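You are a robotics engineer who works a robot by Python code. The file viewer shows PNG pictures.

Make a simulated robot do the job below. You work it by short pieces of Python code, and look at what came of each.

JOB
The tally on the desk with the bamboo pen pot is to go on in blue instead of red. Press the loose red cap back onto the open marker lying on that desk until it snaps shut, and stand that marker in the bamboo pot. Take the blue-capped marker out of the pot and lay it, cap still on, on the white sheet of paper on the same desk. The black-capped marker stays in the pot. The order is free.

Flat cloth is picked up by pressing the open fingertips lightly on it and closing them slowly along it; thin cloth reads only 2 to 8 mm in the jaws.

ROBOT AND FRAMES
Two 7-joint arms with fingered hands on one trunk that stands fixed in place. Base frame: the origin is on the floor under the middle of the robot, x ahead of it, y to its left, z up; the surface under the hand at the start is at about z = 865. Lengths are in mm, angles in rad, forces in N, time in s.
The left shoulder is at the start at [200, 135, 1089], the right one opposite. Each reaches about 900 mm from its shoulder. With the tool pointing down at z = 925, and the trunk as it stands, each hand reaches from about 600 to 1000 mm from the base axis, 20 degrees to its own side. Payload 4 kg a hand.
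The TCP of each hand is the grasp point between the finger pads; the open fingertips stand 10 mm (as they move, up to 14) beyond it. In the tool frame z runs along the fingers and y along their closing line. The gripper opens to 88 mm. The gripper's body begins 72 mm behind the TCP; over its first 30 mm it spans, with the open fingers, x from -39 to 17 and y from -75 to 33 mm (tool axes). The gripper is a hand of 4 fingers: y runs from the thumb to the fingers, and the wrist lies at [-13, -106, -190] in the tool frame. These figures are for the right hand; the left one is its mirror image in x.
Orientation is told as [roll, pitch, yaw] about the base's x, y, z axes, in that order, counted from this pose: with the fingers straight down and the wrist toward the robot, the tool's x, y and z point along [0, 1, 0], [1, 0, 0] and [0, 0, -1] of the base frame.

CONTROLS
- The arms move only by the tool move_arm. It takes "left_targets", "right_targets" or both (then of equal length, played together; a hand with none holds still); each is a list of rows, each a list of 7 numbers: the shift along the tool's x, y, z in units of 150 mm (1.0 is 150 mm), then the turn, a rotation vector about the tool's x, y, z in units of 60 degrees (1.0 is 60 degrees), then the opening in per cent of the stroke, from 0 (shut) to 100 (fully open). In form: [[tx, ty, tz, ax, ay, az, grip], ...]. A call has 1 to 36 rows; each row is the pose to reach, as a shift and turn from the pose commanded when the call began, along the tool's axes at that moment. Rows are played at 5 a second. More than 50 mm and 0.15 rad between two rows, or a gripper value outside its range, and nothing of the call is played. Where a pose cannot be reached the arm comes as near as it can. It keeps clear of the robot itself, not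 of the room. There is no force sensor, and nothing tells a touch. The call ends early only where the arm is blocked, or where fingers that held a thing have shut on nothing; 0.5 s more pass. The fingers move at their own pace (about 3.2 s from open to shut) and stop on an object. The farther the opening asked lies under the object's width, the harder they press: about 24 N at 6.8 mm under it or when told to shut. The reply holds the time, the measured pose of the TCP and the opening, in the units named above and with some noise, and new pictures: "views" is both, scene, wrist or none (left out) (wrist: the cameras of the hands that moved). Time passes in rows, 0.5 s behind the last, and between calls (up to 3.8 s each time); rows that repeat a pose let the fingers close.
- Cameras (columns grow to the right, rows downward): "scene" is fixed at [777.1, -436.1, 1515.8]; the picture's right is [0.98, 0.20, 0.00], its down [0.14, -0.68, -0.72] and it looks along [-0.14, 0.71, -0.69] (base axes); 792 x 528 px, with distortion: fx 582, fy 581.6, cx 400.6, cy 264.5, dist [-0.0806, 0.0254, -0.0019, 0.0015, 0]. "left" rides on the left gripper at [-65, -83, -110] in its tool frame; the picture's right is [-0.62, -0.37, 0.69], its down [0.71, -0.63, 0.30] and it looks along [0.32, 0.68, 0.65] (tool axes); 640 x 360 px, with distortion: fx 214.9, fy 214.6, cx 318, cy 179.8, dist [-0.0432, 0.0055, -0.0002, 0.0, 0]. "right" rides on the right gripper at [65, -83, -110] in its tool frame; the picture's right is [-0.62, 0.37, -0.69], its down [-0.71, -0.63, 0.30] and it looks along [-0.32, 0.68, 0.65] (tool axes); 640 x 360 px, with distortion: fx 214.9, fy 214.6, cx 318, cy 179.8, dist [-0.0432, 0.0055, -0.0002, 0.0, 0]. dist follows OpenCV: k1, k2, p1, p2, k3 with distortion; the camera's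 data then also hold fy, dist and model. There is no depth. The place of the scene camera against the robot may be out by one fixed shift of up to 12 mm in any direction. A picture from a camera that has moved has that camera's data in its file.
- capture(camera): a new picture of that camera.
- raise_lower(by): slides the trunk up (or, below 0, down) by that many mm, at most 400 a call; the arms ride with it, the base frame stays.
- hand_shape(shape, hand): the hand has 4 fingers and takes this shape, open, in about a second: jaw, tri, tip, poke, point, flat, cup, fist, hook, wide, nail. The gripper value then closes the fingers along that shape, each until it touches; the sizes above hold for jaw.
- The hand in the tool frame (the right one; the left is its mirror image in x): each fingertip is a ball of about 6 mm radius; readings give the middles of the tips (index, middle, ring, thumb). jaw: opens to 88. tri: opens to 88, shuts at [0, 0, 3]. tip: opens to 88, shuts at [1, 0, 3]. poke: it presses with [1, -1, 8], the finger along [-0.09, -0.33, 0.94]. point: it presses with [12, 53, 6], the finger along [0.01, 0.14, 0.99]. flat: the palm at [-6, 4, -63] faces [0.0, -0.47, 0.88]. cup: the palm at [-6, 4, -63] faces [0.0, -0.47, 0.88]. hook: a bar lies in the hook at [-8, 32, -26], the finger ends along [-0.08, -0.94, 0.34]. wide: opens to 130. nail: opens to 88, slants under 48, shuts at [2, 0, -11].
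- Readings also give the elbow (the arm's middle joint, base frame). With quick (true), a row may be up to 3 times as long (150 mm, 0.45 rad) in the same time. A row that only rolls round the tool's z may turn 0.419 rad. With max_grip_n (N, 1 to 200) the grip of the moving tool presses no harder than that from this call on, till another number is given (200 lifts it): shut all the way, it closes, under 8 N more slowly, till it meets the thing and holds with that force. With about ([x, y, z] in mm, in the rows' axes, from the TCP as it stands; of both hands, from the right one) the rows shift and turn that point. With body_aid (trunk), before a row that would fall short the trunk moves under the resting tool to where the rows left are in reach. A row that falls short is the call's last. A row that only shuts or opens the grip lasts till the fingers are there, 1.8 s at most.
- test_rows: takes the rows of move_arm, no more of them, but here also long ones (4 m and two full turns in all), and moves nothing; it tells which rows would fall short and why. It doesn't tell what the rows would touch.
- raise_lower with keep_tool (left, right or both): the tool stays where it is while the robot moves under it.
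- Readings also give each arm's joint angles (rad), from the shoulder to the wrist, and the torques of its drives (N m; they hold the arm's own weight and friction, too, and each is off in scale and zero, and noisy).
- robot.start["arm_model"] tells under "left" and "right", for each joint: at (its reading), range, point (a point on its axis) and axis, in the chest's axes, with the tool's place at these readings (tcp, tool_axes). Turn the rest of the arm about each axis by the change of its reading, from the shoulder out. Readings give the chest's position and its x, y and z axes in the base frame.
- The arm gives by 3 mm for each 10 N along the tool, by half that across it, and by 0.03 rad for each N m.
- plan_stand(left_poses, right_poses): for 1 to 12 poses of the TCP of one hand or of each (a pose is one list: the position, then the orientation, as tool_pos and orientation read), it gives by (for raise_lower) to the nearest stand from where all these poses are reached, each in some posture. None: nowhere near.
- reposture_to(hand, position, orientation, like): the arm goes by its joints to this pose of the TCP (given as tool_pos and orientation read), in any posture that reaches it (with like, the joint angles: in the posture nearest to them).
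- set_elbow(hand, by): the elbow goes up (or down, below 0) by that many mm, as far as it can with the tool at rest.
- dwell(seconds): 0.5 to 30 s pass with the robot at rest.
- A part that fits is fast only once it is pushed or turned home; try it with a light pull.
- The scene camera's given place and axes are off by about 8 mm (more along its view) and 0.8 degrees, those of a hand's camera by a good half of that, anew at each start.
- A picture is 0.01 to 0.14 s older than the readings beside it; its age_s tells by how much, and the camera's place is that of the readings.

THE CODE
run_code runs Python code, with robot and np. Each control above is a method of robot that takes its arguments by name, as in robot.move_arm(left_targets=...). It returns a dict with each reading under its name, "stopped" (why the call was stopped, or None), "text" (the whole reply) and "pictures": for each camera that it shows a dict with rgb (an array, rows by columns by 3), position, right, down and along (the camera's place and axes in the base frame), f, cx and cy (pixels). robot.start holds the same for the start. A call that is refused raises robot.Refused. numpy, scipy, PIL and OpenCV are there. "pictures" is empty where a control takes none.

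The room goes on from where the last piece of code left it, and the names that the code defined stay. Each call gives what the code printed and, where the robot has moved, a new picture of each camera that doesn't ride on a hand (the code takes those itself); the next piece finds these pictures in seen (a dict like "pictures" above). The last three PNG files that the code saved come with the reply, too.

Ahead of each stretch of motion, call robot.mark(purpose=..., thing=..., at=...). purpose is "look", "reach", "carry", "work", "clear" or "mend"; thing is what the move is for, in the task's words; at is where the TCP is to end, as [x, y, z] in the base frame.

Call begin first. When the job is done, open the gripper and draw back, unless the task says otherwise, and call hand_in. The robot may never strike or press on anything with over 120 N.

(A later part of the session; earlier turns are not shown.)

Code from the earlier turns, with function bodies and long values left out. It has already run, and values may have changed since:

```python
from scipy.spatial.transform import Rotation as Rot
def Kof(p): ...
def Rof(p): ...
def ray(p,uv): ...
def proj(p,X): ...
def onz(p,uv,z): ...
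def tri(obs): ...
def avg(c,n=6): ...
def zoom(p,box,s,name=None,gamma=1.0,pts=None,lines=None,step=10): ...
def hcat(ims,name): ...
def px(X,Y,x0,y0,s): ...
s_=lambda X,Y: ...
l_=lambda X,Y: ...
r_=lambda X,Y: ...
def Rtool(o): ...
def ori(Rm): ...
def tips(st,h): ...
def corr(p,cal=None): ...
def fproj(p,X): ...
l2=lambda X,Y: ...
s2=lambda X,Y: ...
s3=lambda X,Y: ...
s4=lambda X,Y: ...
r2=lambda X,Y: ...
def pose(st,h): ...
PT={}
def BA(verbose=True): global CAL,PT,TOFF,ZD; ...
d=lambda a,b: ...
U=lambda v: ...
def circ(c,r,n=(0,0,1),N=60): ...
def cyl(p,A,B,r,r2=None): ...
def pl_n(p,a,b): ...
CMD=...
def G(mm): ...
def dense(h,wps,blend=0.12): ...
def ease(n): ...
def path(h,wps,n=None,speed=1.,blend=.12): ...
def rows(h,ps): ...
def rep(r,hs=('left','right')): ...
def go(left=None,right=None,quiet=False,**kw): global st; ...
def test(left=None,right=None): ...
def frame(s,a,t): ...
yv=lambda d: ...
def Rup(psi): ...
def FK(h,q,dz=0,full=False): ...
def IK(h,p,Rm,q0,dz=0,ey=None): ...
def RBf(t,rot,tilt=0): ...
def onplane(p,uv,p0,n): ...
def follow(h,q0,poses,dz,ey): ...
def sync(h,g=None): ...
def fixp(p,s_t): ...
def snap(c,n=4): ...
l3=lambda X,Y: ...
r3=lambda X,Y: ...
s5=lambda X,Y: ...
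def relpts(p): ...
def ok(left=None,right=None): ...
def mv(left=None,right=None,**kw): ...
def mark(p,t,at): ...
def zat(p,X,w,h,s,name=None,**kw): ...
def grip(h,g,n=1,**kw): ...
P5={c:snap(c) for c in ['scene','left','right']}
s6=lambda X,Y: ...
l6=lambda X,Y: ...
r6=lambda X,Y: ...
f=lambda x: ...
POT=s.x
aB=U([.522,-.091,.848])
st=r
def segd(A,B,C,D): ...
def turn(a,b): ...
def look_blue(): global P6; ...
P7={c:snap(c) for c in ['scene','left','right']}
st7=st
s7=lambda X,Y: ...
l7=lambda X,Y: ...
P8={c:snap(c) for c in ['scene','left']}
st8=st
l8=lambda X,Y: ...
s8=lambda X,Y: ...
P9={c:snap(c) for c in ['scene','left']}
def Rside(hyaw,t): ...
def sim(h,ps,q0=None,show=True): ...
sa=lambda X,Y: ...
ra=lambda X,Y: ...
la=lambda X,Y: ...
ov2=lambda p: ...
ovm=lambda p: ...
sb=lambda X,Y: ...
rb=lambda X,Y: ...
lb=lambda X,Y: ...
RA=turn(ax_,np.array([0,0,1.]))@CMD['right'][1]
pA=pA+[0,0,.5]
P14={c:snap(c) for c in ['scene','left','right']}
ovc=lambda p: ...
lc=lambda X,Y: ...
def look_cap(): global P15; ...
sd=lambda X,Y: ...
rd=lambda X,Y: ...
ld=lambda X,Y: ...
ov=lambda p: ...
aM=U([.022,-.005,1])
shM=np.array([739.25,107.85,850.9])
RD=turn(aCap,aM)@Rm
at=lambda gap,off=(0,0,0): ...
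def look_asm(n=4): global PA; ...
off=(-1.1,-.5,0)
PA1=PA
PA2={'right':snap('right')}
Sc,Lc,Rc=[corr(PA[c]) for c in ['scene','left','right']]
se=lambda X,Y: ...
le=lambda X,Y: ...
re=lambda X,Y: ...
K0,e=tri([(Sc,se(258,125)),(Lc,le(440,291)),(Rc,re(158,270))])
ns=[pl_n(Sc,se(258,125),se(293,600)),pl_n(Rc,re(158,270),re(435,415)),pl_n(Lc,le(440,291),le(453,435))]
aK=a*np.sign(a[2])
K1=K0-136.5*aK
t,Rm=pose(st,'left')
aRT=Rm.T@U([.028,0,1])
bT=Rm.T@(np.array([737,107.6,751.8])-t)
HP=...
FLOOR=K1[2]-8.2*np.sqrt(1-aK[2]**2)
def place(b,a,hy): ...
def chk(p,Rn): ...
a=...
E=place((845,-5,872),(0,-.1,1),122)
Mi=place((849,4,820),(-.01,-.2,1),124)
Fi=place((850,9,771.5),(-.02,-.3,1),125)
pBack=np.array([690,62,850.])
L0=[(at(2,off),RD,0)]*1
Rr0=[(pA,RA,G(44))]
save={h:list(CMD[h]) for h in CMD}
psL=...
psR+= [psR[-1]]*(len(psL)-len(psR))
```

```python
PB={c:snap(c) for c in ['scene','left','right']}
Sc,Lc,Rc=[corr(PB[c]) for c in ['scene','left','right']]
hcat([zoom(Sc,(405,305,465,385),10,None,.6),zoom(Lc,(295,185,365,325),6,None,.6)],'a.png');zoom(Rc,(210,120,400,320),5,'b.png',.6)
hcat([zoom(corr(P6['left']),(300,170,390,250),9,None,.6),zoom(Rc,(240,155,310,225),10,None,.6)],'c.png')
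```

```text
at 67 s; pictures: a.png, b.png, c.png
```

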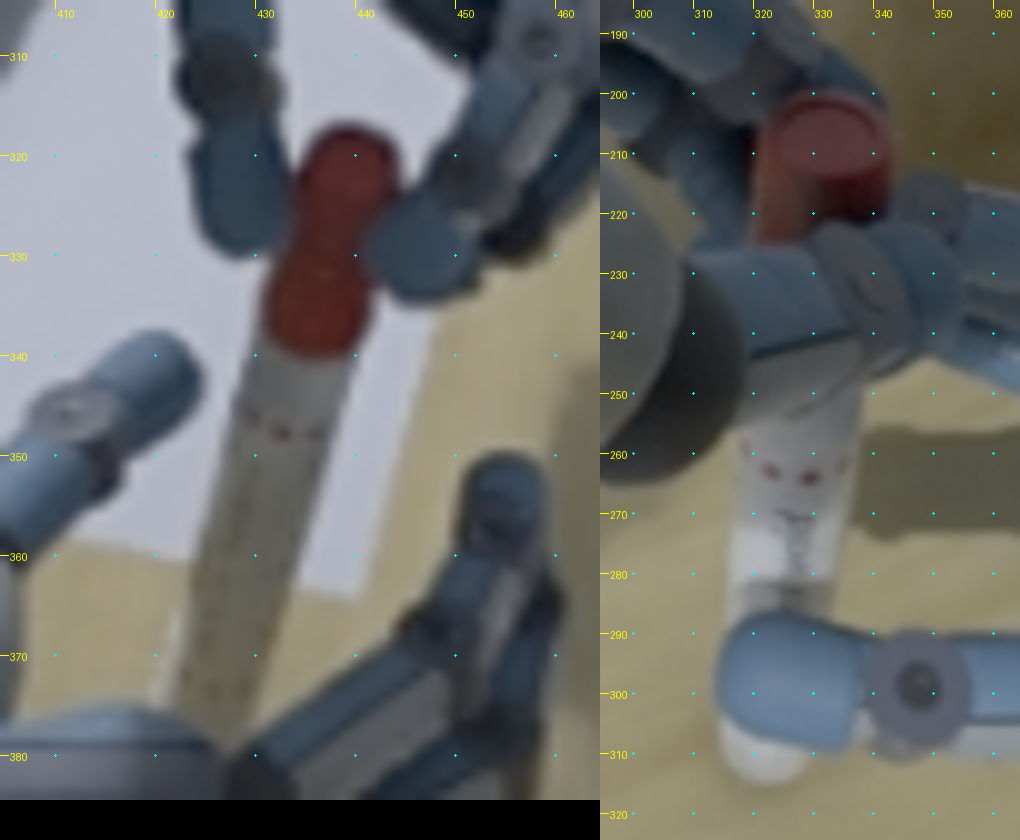

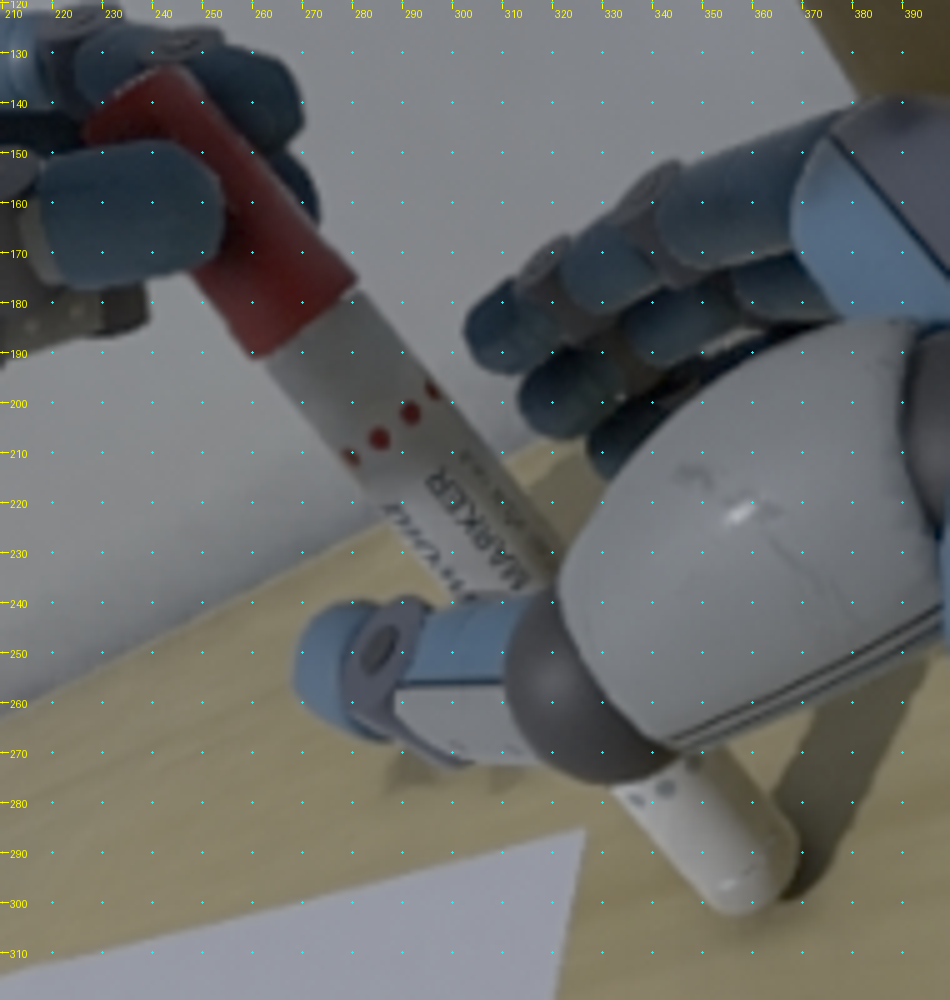

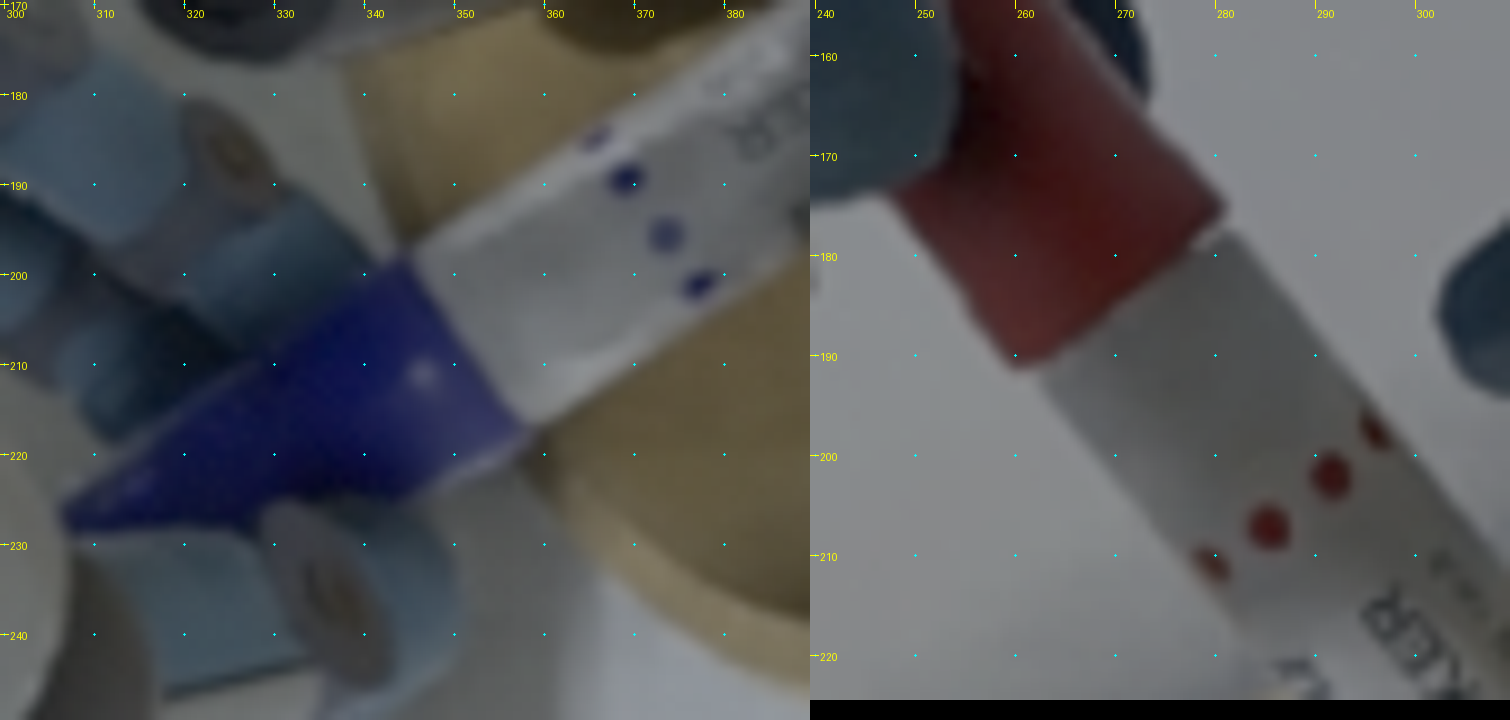

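```python
sf=lambda X,Y:px(X,Y,405,305,10);lf=lambda X,Y:px(X-600,Y,295,185,6);rf=lambda X,Y:px(X,Y,210,120,5)
mo,e=tri([(Sc,sf(316,318)),(Rc,rf(304,319))]);bu,e2=tri([(Lc,lf(765,742)),(Rc,rf(748,862))]);a=U(mo-bu);print(mo,e,bu,e2,a,np.linalg.norm(mo-bu),a@pl_n(Sc,sf(316,318),sf(210,700)))
def oncyl(p,uv,A,a,r):
    o,d=ray(p,uv);w=o-A;w_=w-a*(w@a);d_=d-a*(d@a);A_=d_@d_;B_=w_@d_;C_=w_@w_-r*r;k=(-B_-np.sqrt(B_*B_-A_*C_))/A_;return (w+k*d)@a
rg=lambda X,Y:px(X-810,Y,240,155,10);lg=lambda X,Y:px(X,Y,300,170,9)
print('red',oncyl(Rc,rg(1130,298),mo,a,8.2)-oncyl(Rc,rg(1269,528),mo,a,8),oncyl(Rc,rg(1130,298),mo,a,8.2)-oncyl(Rc,rg(1332,476),mo,a,8))
L6=corr(P6['left']);print('blue',[oncyl(L6,lg(470,338),PT['b2bot'],aB,8.2)-oncyl(L6,lg(*u),PT['b2bot'],aB,8) for u in [(665,235),(626,179)]])
```

```text
[737.075 105.254 856.281] [0.5, 0.5] [724.974 100.434 754.712] [0.8, 0.8] [0.118 0.047 0.992] 102.40109079924426 0.004138531182691463
red 16.641821357898653 16.56795115280131
blue [np.float64(15.7051972097593), np.float64(15.884692069590598)]
at 67 s; pictures: none, as the robot has not moved
```

```python
from scipy.ndimage import map_coordinates
def unwrap(p,A,a,r,zs,ths):
    p=corr(p);f_=p['position']-A;f_=U(f_-a*(f_@a));g_=np.cross(a,f_)
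    X=(A+zs[:,None,None]*a+r*(np.cos(ths)[None,:,None]*f_+np.sin(ths)[None,:,None]*g_)).reshape(-1,3)
    uv=fproj(p,X);return np.stack([map_coordinates(p['rgb'][...,k],[uv[:,1],uv[:,0]],order=3) for k in range(3)],1).reshape(len(zs),len(ths),3)
zs=np.arange(-24,8,.05);ths=np.linspace(-.8,.8,81)
def seam(p,A,a):
    im=unwrap(p,A,a,8.1,zs,ths);g=im[...,1].mean(1)
    hi=g[(zs>-5)&(zs<-3)].mean();lo=g[(zs>3.5)&(zs<5.5)].mean();sel=(zs>-3)&(zs<3.5)
    e=-3+np.sum((g[sel]-lo)/(hi-lo))*.05
    sel=(zs>e-19.5)&(zs<e-13);z=zs[sel];gg=g[sel];w=np.clip(np.interp(z,[z[0],z[-1]],[gg[0],gg[-1]])-gg,0,None)**2
    return round(e,2),round(e-(w*z).sum()/w.sum(),2)
print('red 6N',seam(PA1['right'],shM,aM),'18N',seam(PA2['right'],shM,aM),'free',seam(PB['right'],mo,a),seam(PA['right'],mo,a))
print('blue P6',seam(P6['left'],PT['b2bot'],aB))
t8,R8=pose(st8,'left');t7,R7=pose(st7,'left')
A8=tri([(corr(P8['scene']),s8(591,510)),(corr(P8['left']),l8(374,841))])[0];B8=tri([(corr(P8['scene']),s8(439,767)),(corr(P8['left']),l8(892,546))])[0]
print('blue P8',seam(P8['left'],A8,U(A8-B8)),np.linalg.norm(A8-B8))
A7=t7+R7@R8.T@(A8-t8);print('blue P7',seam(P7['left'],A7,R7@R8.T@U(A8-B8)))
print('blue P5',seam(P5['left'],PT['b2bot'],aB),seam(P5['right'],PT['b2bot'],aB))
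hcat([zoom(P14['right'],(255,168,300,215),10,None,.6),zoom(PA1['right'],(255,168,300,215),10,None,.6),zoom(PA2['right'],(255,168,300,215),10,None,.6)],'a.png')
hcat([zoom(P7['left'],(330,185,385,230),10,None,.6),zoom(P9['left'],(330,185,385,230),10,None,.6),zoom(P5['right'],(270,12,305,45),12,None,.6)],'b.png')
```

```text
red 6N (np.float64(0.05), np.float64(16.25)) 18N (np.float64(0.17), np.float64(16.08)) free (np.float64(-0.43), np.float64(16.44)) (np.float64(-0.45), np.float64(16.42))
blue P6 (np.float64(-1.05), np.float64(16.59))
blue P8 (np.float64(-1.31), np.float64(16.54)) 103.62916057180334
blue P7 (np.float64(-0.92), np.float64(16.53))
blue P5 (np.float64(-1.71), np.float64(16.46)) (np.float64(-0.8), np.float64(16.57))
at 67 s; pictures: a.png, b.png
```

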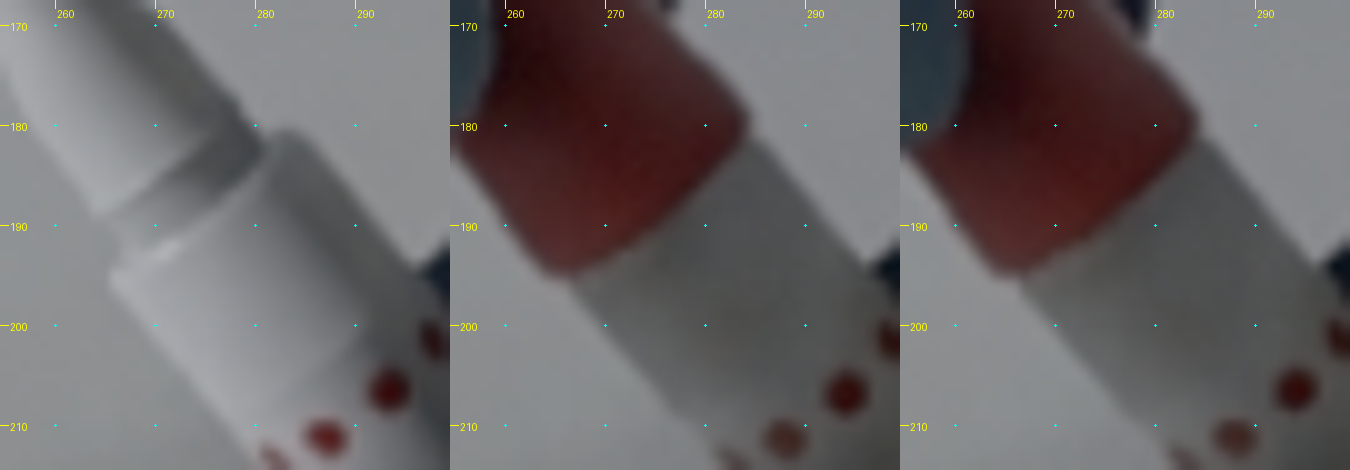

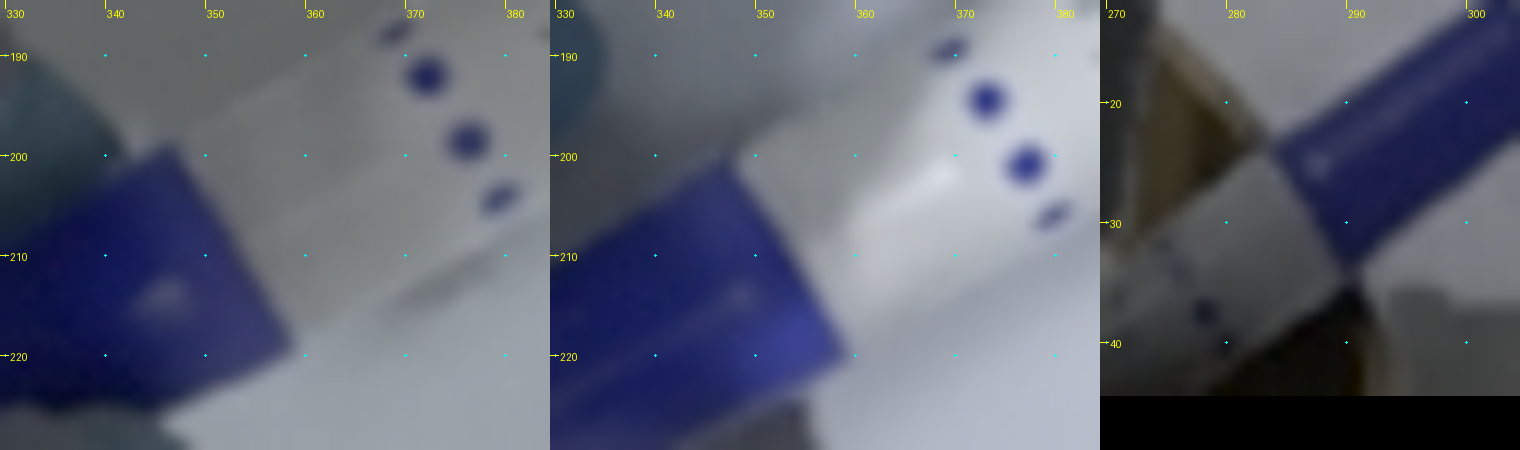

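```python
t,Rm=pose(st,'left');aRT=Rm.T@a;bT=Rm.T@(bu-t);print(aRT,bT)
E=place((845,-5,872),(0,-.1,1),118);Mi=place((849,4,820),(-.01,-.2,1),119);Fi=place((850,9,771.5),(0,-.3,1),120)
for w in (E,Mi,Fi): print(chk(*w))
psL=path('left',[(at(70,off)+[6,6,0],RD,0),(*place((765,85,918),(0,0,1),96),0),(*place((832,12,922),(0,-.05,1),113),0),(*E,0)],speed=.55,blend=.08)
psR=path('right',[(pA-34*RA[:,2]+[0,0,6],RA,G(58)),(pBack,RA,G(60))],n=8);psR+= [psR[-1]]*(len(psL)-len(psR))
print(len(psL),[float(chk(p_[0],p_[1])['black']) for p_ in psL])
ok(left=psL+[(*Mi,0),(*Fi,0)],right=psR+[psR[-1]]*2)
mark('carry','capped red marker',Fi[0])
mv(left=psL,right=psR)
def look_pot():
    global PC
    PC={c:snap(c) for c in ['scene','left','right']}
    t,Rm_=pose(st,'left');b=t+Rm_@bT;a_=Rm_@aRT
    ln=lambda p:cyl(p,b,b+136*a_,8.2)
    Sc,Lc,Rc=[corr(PC[c]) for c in ['scene','left','right']]
    zoom(Sc,(440,310,570,490),6,'a.png',.6,lines=ln(Sc));zoom(Lc,(220,170,420,360),5,'b.png',.6,lines=ln(Lc));zoom(Rc,(250,0,470,170),5,'c.png',.6,lines=ln(Rc))
look_pot()
```

```text
[-0.801  0.128 -0.585] [ 96.598 -17.741  72.43 ]
{'tcp': array([846., -15., 994.]), 'butt': array([845.,  -5., 872.]), 'black': np.float64(23.3), 'buttgap': np.float64(15.7), 'rimgap': np.float64(15.7), 'xmax': np.float64(880.0), 'zmin': np.float64(983.0), 'hb': 111}
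{'tcp': array([849., -18., 940.]), 'butt': array([849.,   4., 820.]), 'black': np.float64(11.3), 'buttgap': np.float64(9.8), 'rimgap': np.float64(11.9), 'xmax': np.float64(882.0), 'zmin': np.float64(931.0), 'hb': 65}
{'tcp': array([851., -24., 889.]), 'butt': array([850.,   9., 772.]), 'black': np.float64(9.6), 'buttgap': np.float64(6.2), 'rimgap': np.float64(6.2), 'xmax': np.float64(884.0), 'zmin': np.float64(879.0), 'hb': 29}
17 [81.3, 81.7, 82.3, 82.0, 78.4, 71.3, 63.2, 55.1, 45.2, 30.4, 17.2, 16.6, 22.7, 26.3, 24.7, 23.6, 23.3]
t 70.5 chest [201.2, -0.9, 925.3] ["left joints allow a turn about the tool's z of: [2.793, -0.175]", "right joints allow a turn about the tool's z of: [1.396, -3.84]"]
left [845.9 -16.9 995.2] err [-0.2 -2.1  1.6] [-0.004  0.004 -0.003] grip 10.3 tips [[-8.2, 8.4, 3.1], [8.5, 9.4, 3.3], [20.5, -4.0, -55.7], [-1.8, -14.0, 1.8]] 
   q [-0.773, 0.574, -0.871, 1.723, 2.087, 0.461, -0.874] tau [0.39, -12.58, -2.84, -5.42, 0.45, 0.29, -0.1] elbow [375.7, 3.3, 1211.4]
right [689.2  62.3 850.1] err [-0.8  0.3  0.1] [ 0.001 -0.007 -0.003] grip 61.4 tips [[4.7, 34.5, 4.0], [-9.7, 36.0, 4.0], [-22.8, 35.9, 0.0], [-0.2, -37.3, 2.3]] 
   q [0.061, 0.808, 0.253, 2.321, -0.461, -1.492, 1.351] tau [0.11, -15.56, 1.4, -1.93, -0.17, -0.78, -0.01] elbow [487.2, -143.2, 1147.9]
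at 70 s; pictures: scene, a.png, b.png, c.png
```

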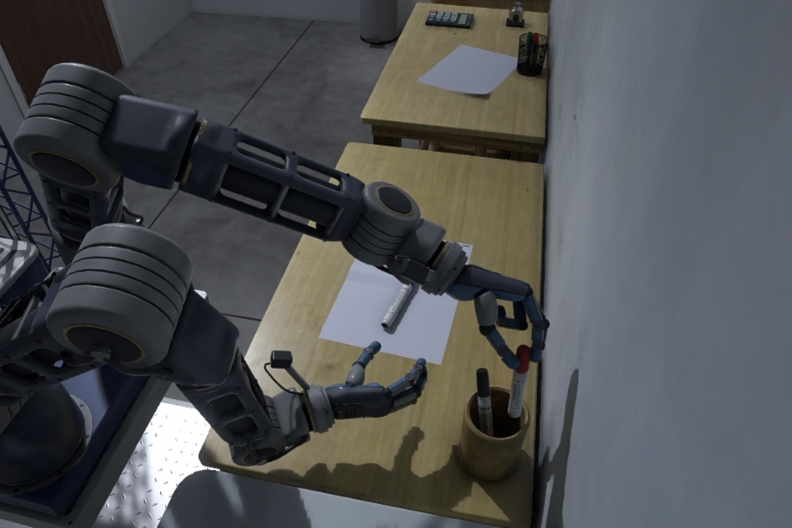

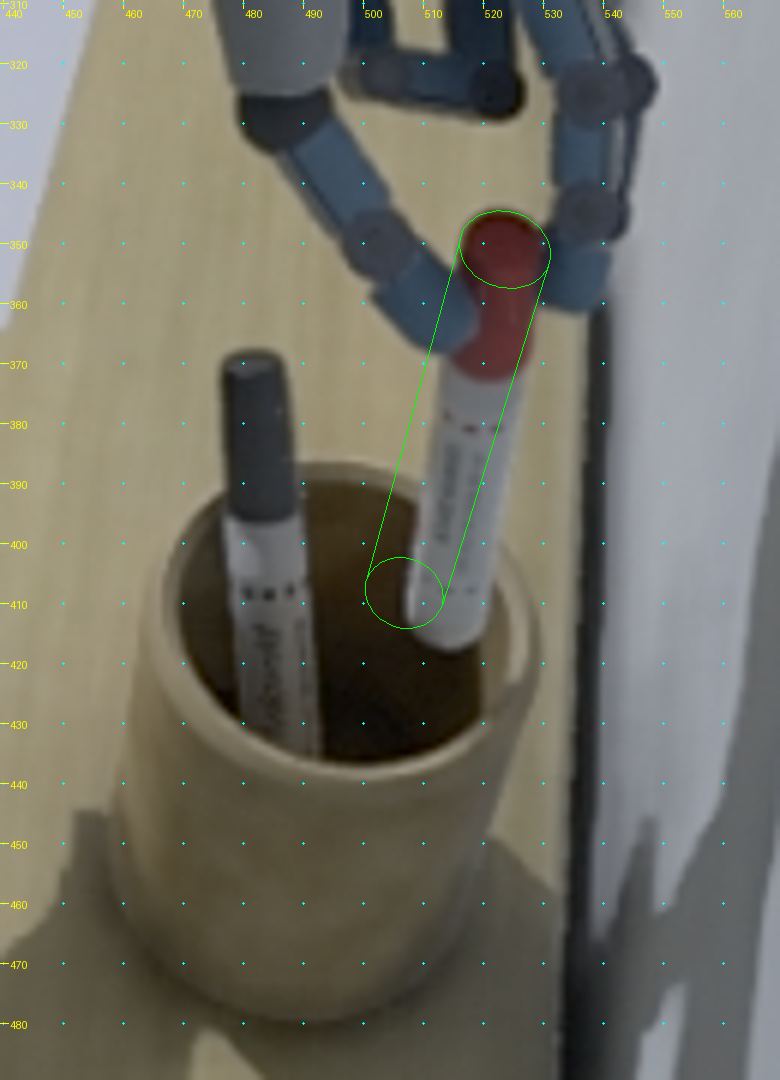

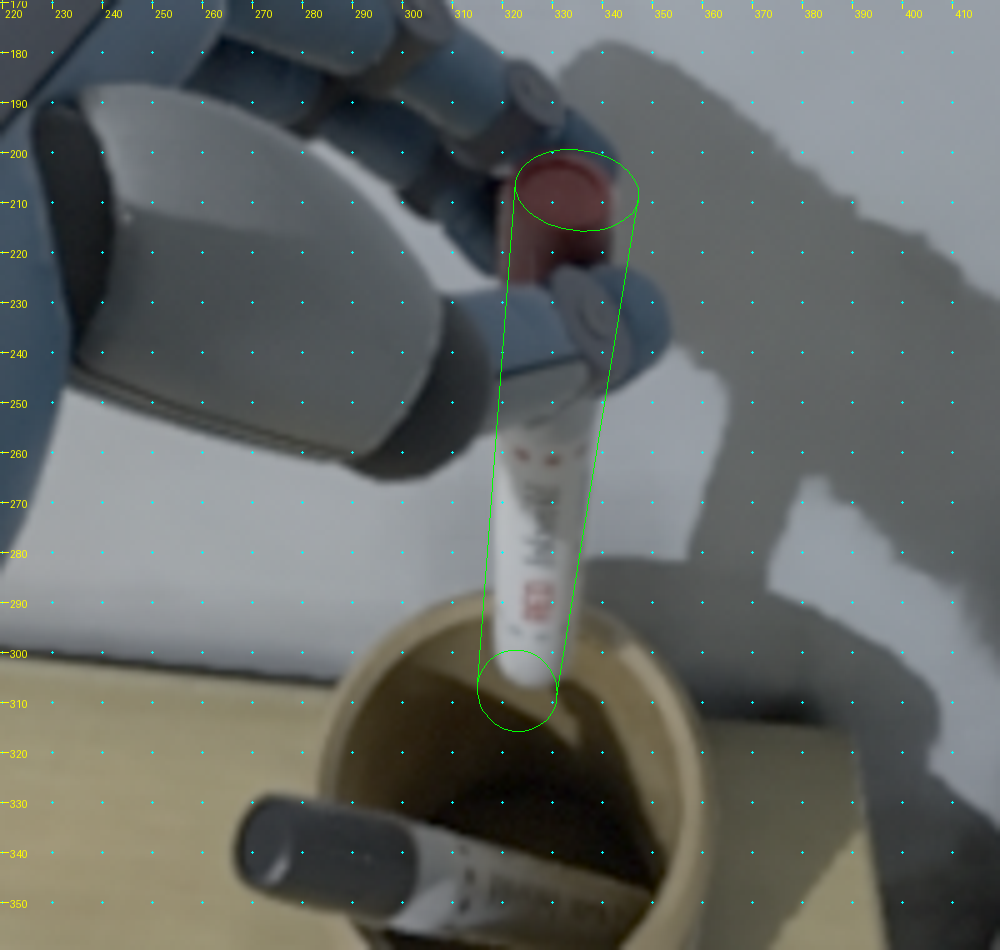

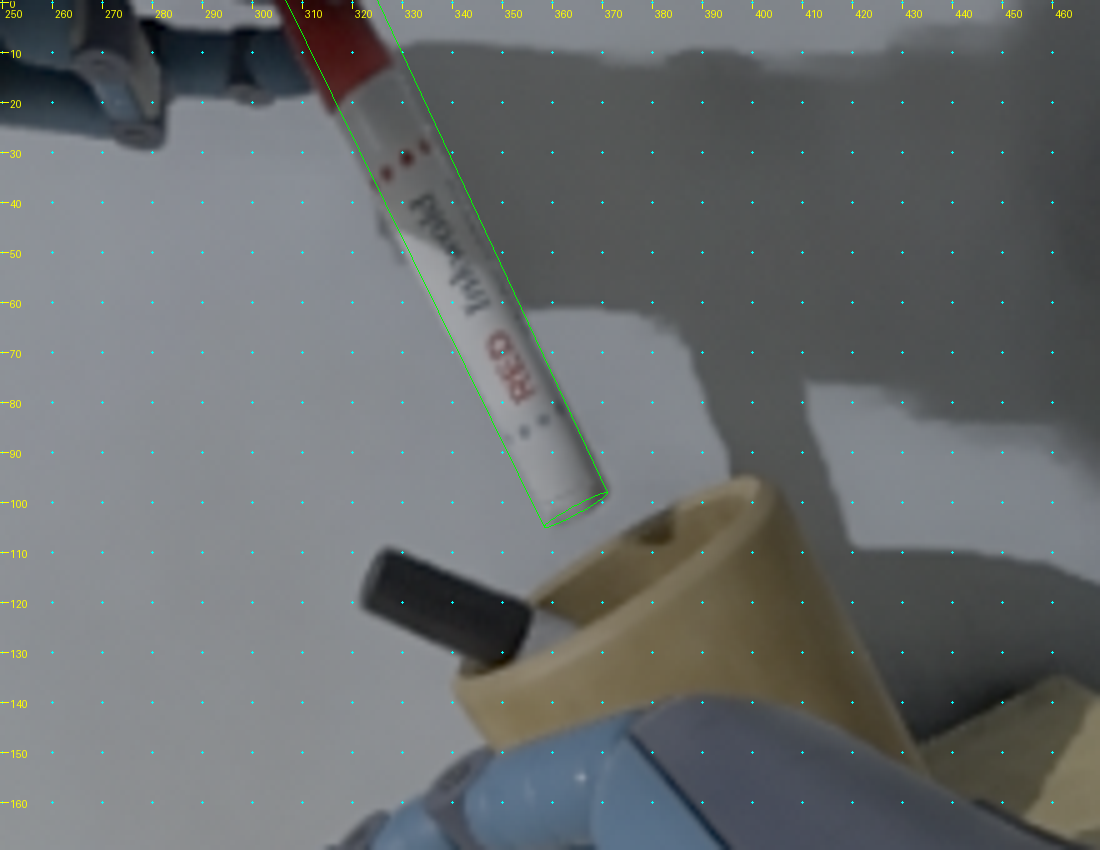

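```python
Sc,Lc,Rc=[corr(PC[c]) for c in ['scene','left','right']]
bu,e=tri([(Sc,px(448,612,440,310,6)),(Lc,px(528,652,220,170,5)),(Rc,px(573,506,250,0,5))]);mo,e2=tri([(Sc,px(488,343,440,310,6)),(Rc,px(360,88,250,0,5))])
a=U(mo-bu);print(bu,e,mo,e2,a)
t,Rm=pose(st,'left');aRT=Rm.T@a;bT=Rm.T@(bu-t)
def place2(b,a_,dy=0):
    a_=U(a_);Rn=Rot.from_rotvec(a_*np.radians(dy)).as_matrix()@turn(Rm@aRT,a_)@Rm
    return np.array(b,float)-Rn@bT,Rn
E2=place2((849,-3,855),(-.03,-.13,1));Mi=place2((849,4,818),(-.02,-.2,1),1);Fi=place2((849,9,771.5),(-.01,-.3,1),2)
for w in (E2,Mi,Fi): print(chk(*w))
mark('carry','capped red marker',Fi[0])
mv(left=path('left',[(*E2,0),(*Mi,0),(*Fi,0)],n=11))
look_pot()
```

```text
[853.333  -8.701 872.75 ] [1.2, 0.8, 1.6] [846.741 -14.919 974.193] [0.6, 0.6] [-0.065 -0.061  0.996]
{'tcp': array([846., -20., 977.]), 'butt': array([849.,  -3., 855.]), 'black': np.float64(18.8), 'buttgap': np.float64(11.7), 'rimgap': np.float64(11.7), 'xmax': np.float64(881.0), 'zmin': np.float64(966.0), 'hb': 98}
{'tcp': array([847., -21., 938.]), 'butt': array([849.,   4., 818.]), 'black': np.float64(11.1), 'buttgap': np.float64(9.8), 'rimgap': np.float64(12.4), 'xmax': np.float64(881.0), 'zmin': np.float64(929.0), 'hb': 66}
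{'tcp': array([848., -27., 889.]), 'butt': array([849.,   9., 772.]), 'black': np.float64(8.3), 'buttgap': np.float64(6.9), 'rimgap': np.float64(7.6), 'xmax': np.float64(882.0), 'zmin': np.float64(880.0), 'hb': 30}
t 73.5 chest [201.9, 0.1, 923.5] ["left joints allow a turn about the tool's z of: [0.0, -2.967]"]
left [847.4 -27.9 890.2] err [-1.  -0.9  1.1] [-0.001 -0.004  0.001] grip 10.5 tips [[-8.2, 8.4, 3.1], [8.5, 9.4, 3.3], [20.5, -4.0, -55.7], [-1.8, -14.0, 1.8]] 
   q [-0.826, 0.745, -0.836, 1.758, 2.463, 0.339, -1.288] tau [0.52, -13.67, -3.66, -3.55, 0.1, 0.13, -0.08] elbow [398.8, -39.2, 1169.9]
at 74 s; pictures: scene, a.png, b.png, c.png
```

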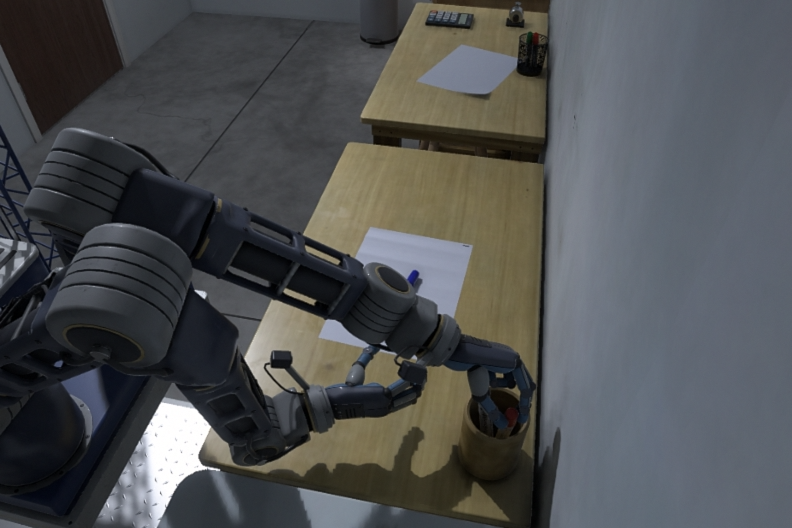

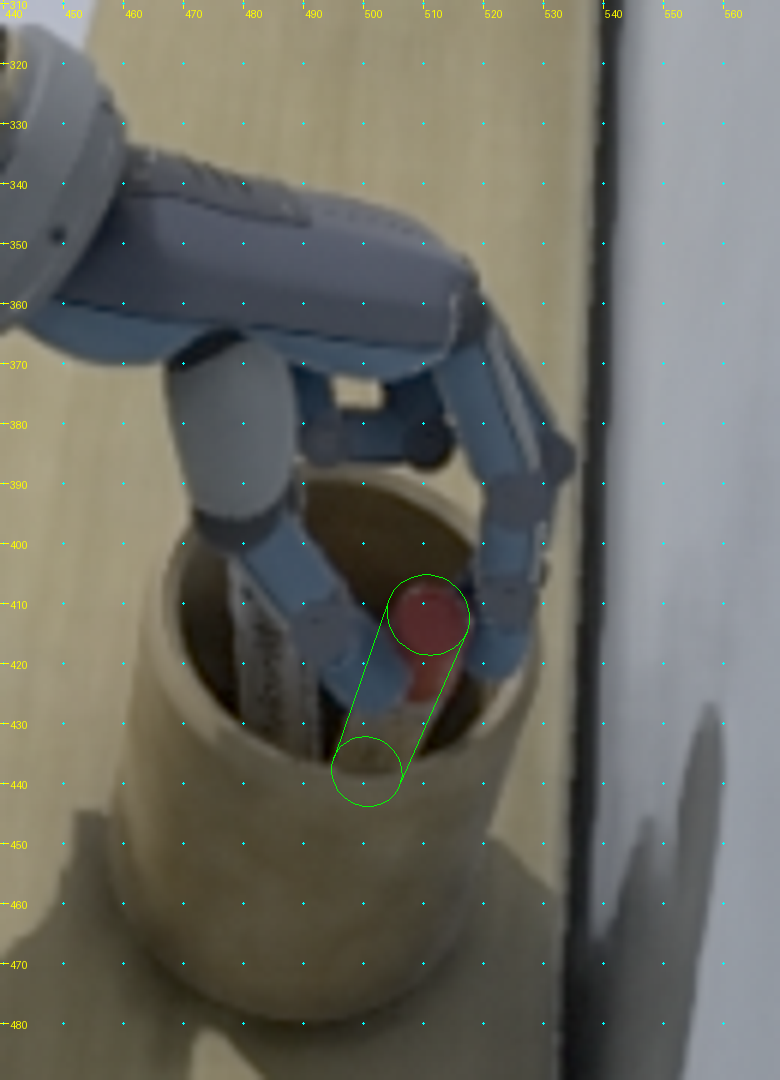

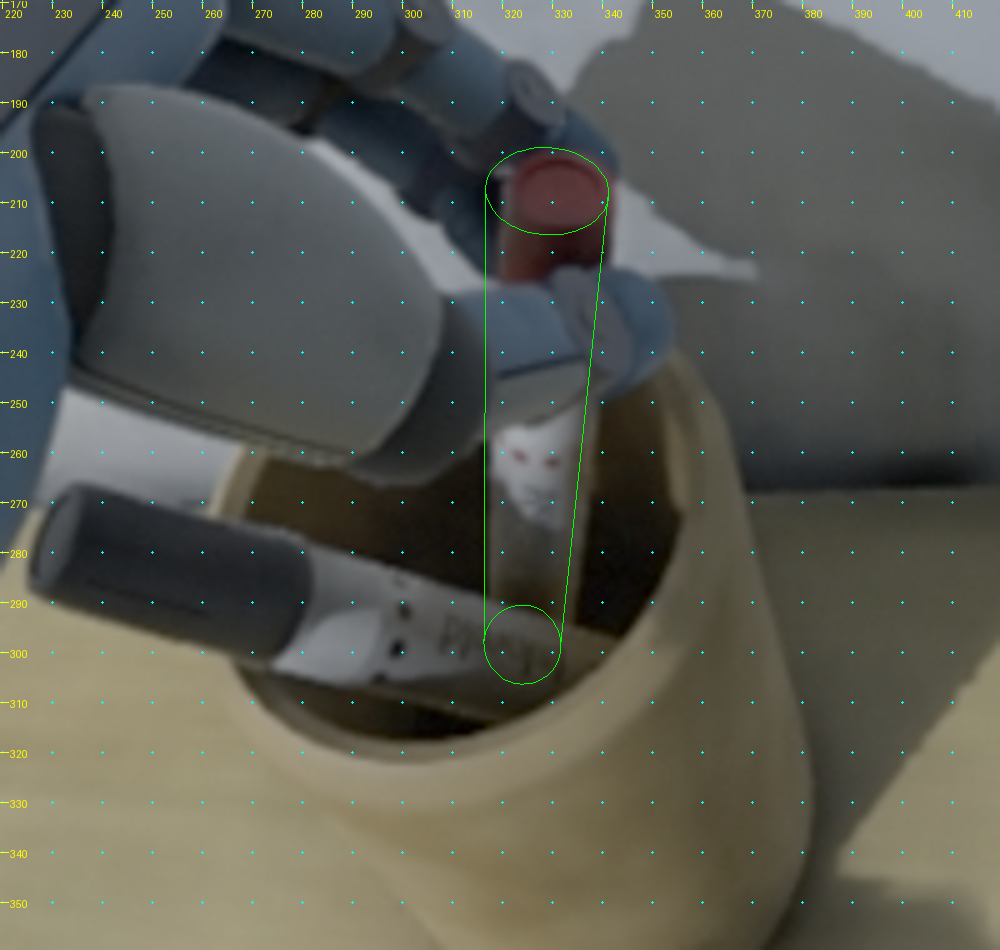

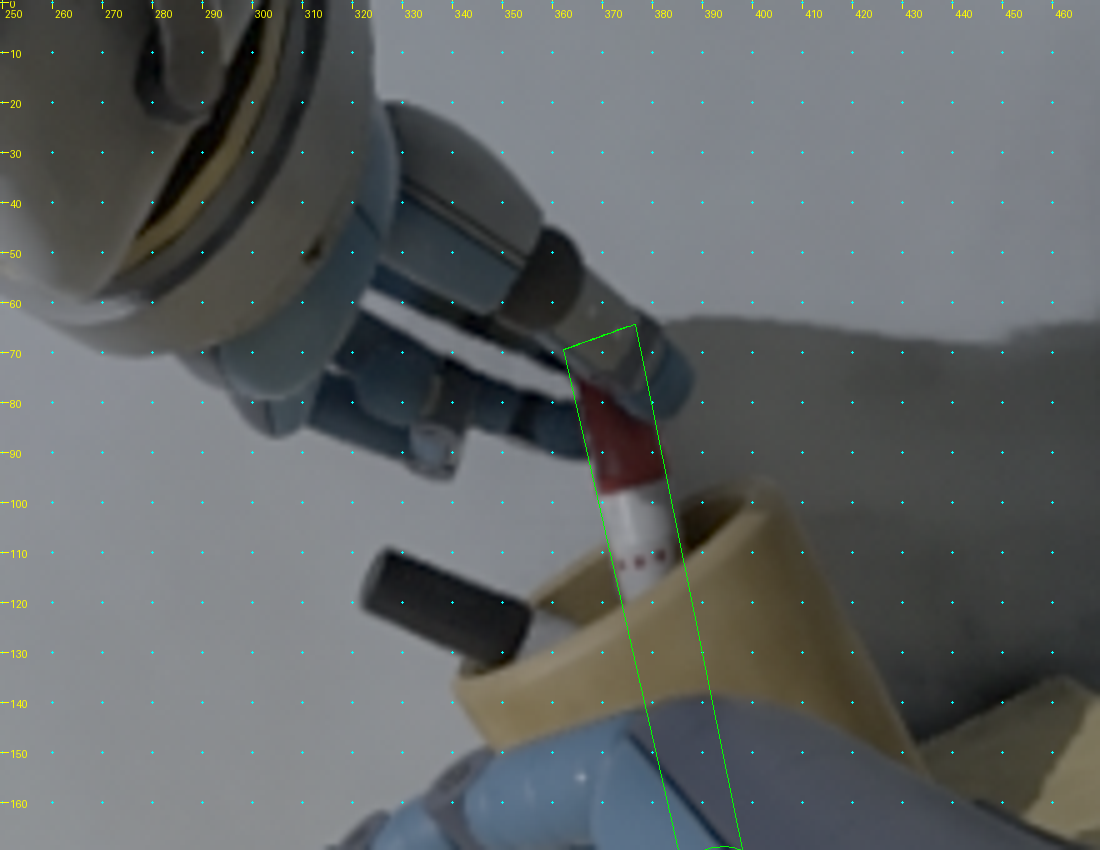

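```python
pF,RF,_=CMD['left'];pEnd=np.array([720,150,1010.])
mark('clear','capped red marker',pEnd)
go(left=[(pF,RF,G(34))])
ps=path('left',[(pF+[-8,6,55],RF,G(40)),(pEnd,Rside(95,40),G(60))],speed=.7)
mv(left=ps)
PE={c:snap(c) for c in ['scene','left','right']}
zoom(corr(PE['scene']),(300,210,570,500),4,'a.png',.7,lines=[circ(POT[:3],POT[3])],pts=[PT[k] for k in ['paperFR','paperNR','paperFL','paperNL']],step=50)
zoom(PE['right'],(290,40,460,170),7,'b.png',.6)
zoom(PE['left'],(0,0,640,360),2,'c.png',.7,step=50)
```

```text
t 74.8 chest [201.9, 0.1, 923.4] ["left joints allow a turn about the tool's z of: [0.0, -2.967]"]
left [848.2 -27.5 889.2] err [-0.2 -0.5  0.1] [-0.002 -0.002  0.001] grip 34.2 tips [[-7.3, 22.8, 2.9], [8.2, 22.2, 2.9], [20.5, -6.4, -46.9], [0.7, -24.1, 2.6]] 
   q [-0.826, 0.747, -0.838, 1.758, 2.464, 0.339, -1.288] tau [-0.26, -14.59, -3.53, -4.31, 0.27, 0.31, -0.05] elbow [399.8, -39.8, 1171.8]
t 77.6 chest [201.8, 0.4, 923.4] ["left joints allow a turn about the tool's z of: [2.443, -2.094]"]
left [ 719.5  149.8 1011.3] err [-0.5 -0.2  1.3] [-0.003 -0.    -0.002] grip 58.5 tips [[-6.1, 36.2, 2.9], [7.8, 36.4, 3.4], [20.5, -6.4, -46.9], [1.3, -36.6, 1.8]] 
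   q [-0.131, 0.279, -0.559, 1.808, 1.241, 0.935, -0.764] tau [0.12, -10.85, -0.82, -5.08, 0.56, 0.15, -0.07] elbow [329.9, 136.6, 1262.4]
at 78 s; pictures: scene, a.png, b.png, c.png
```

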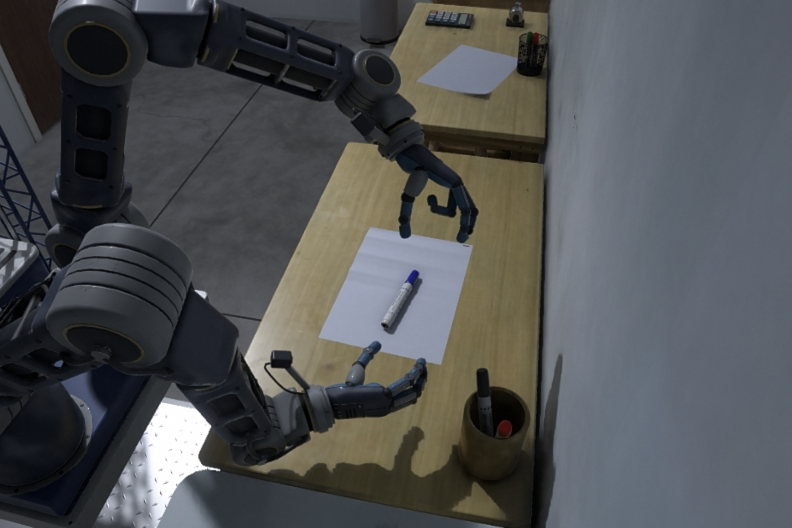

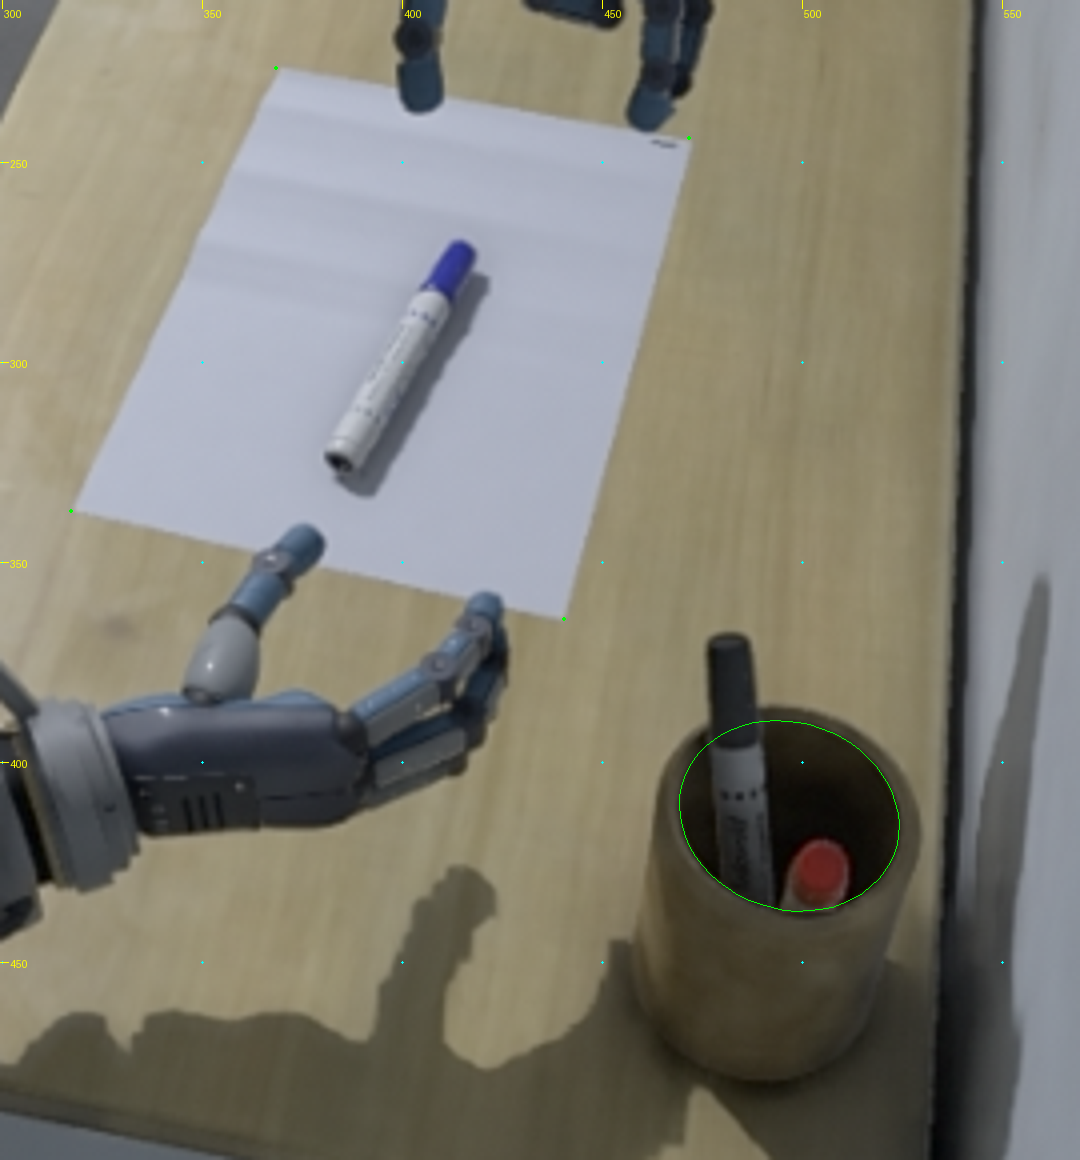

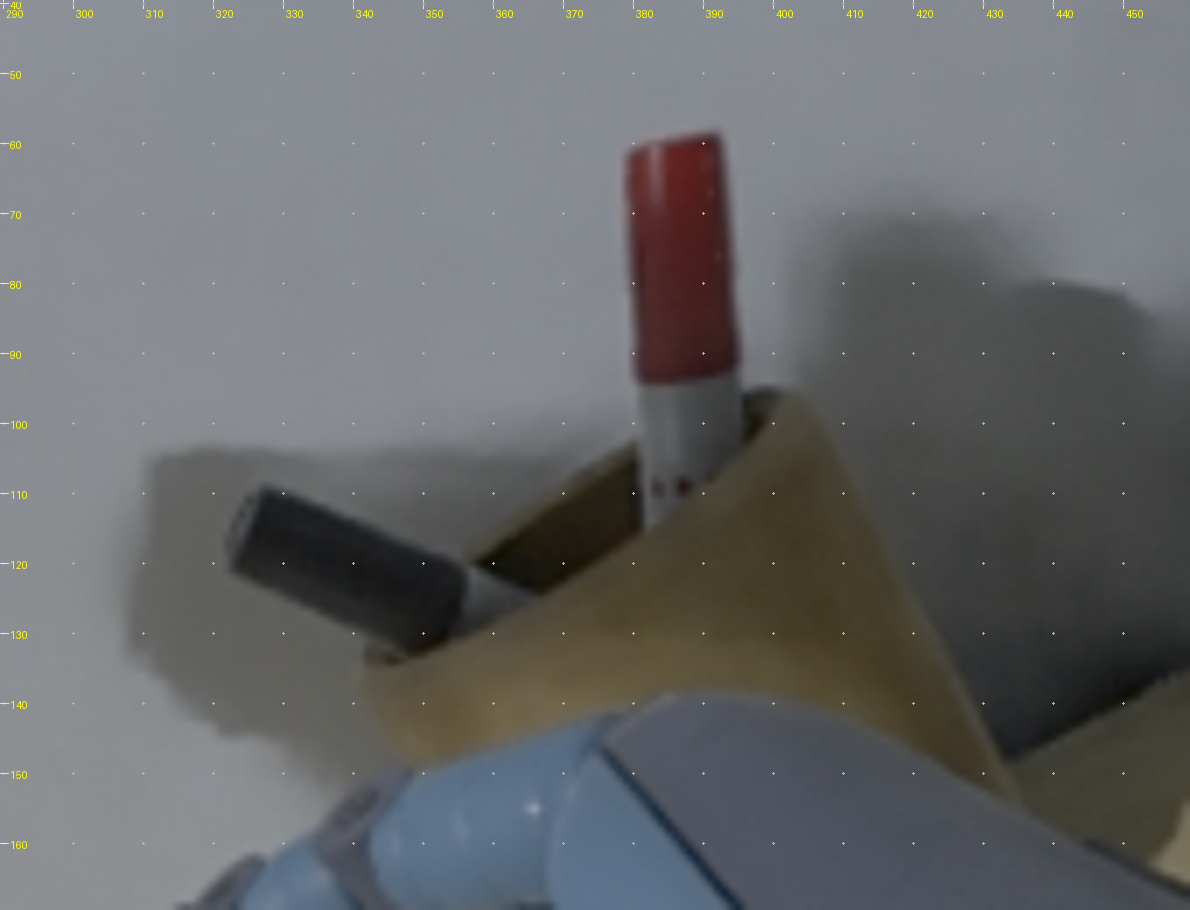

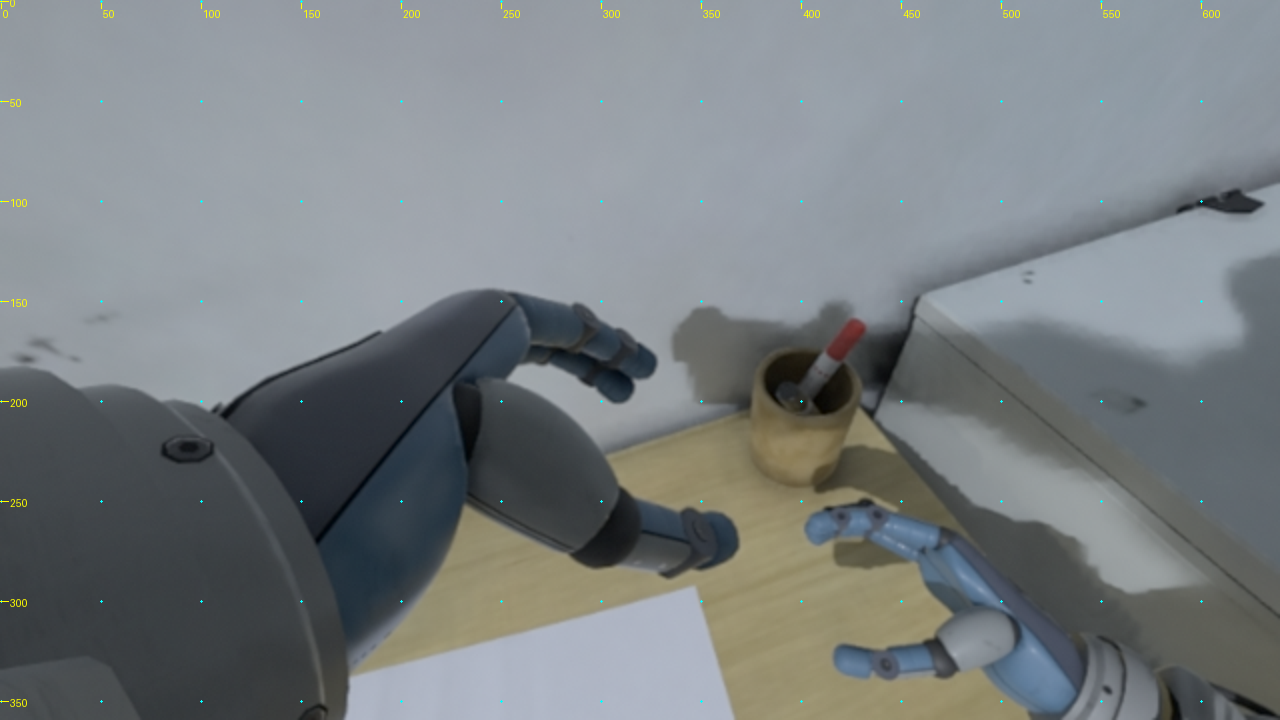

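Request:
hand_in()

```text
Handed in.
```

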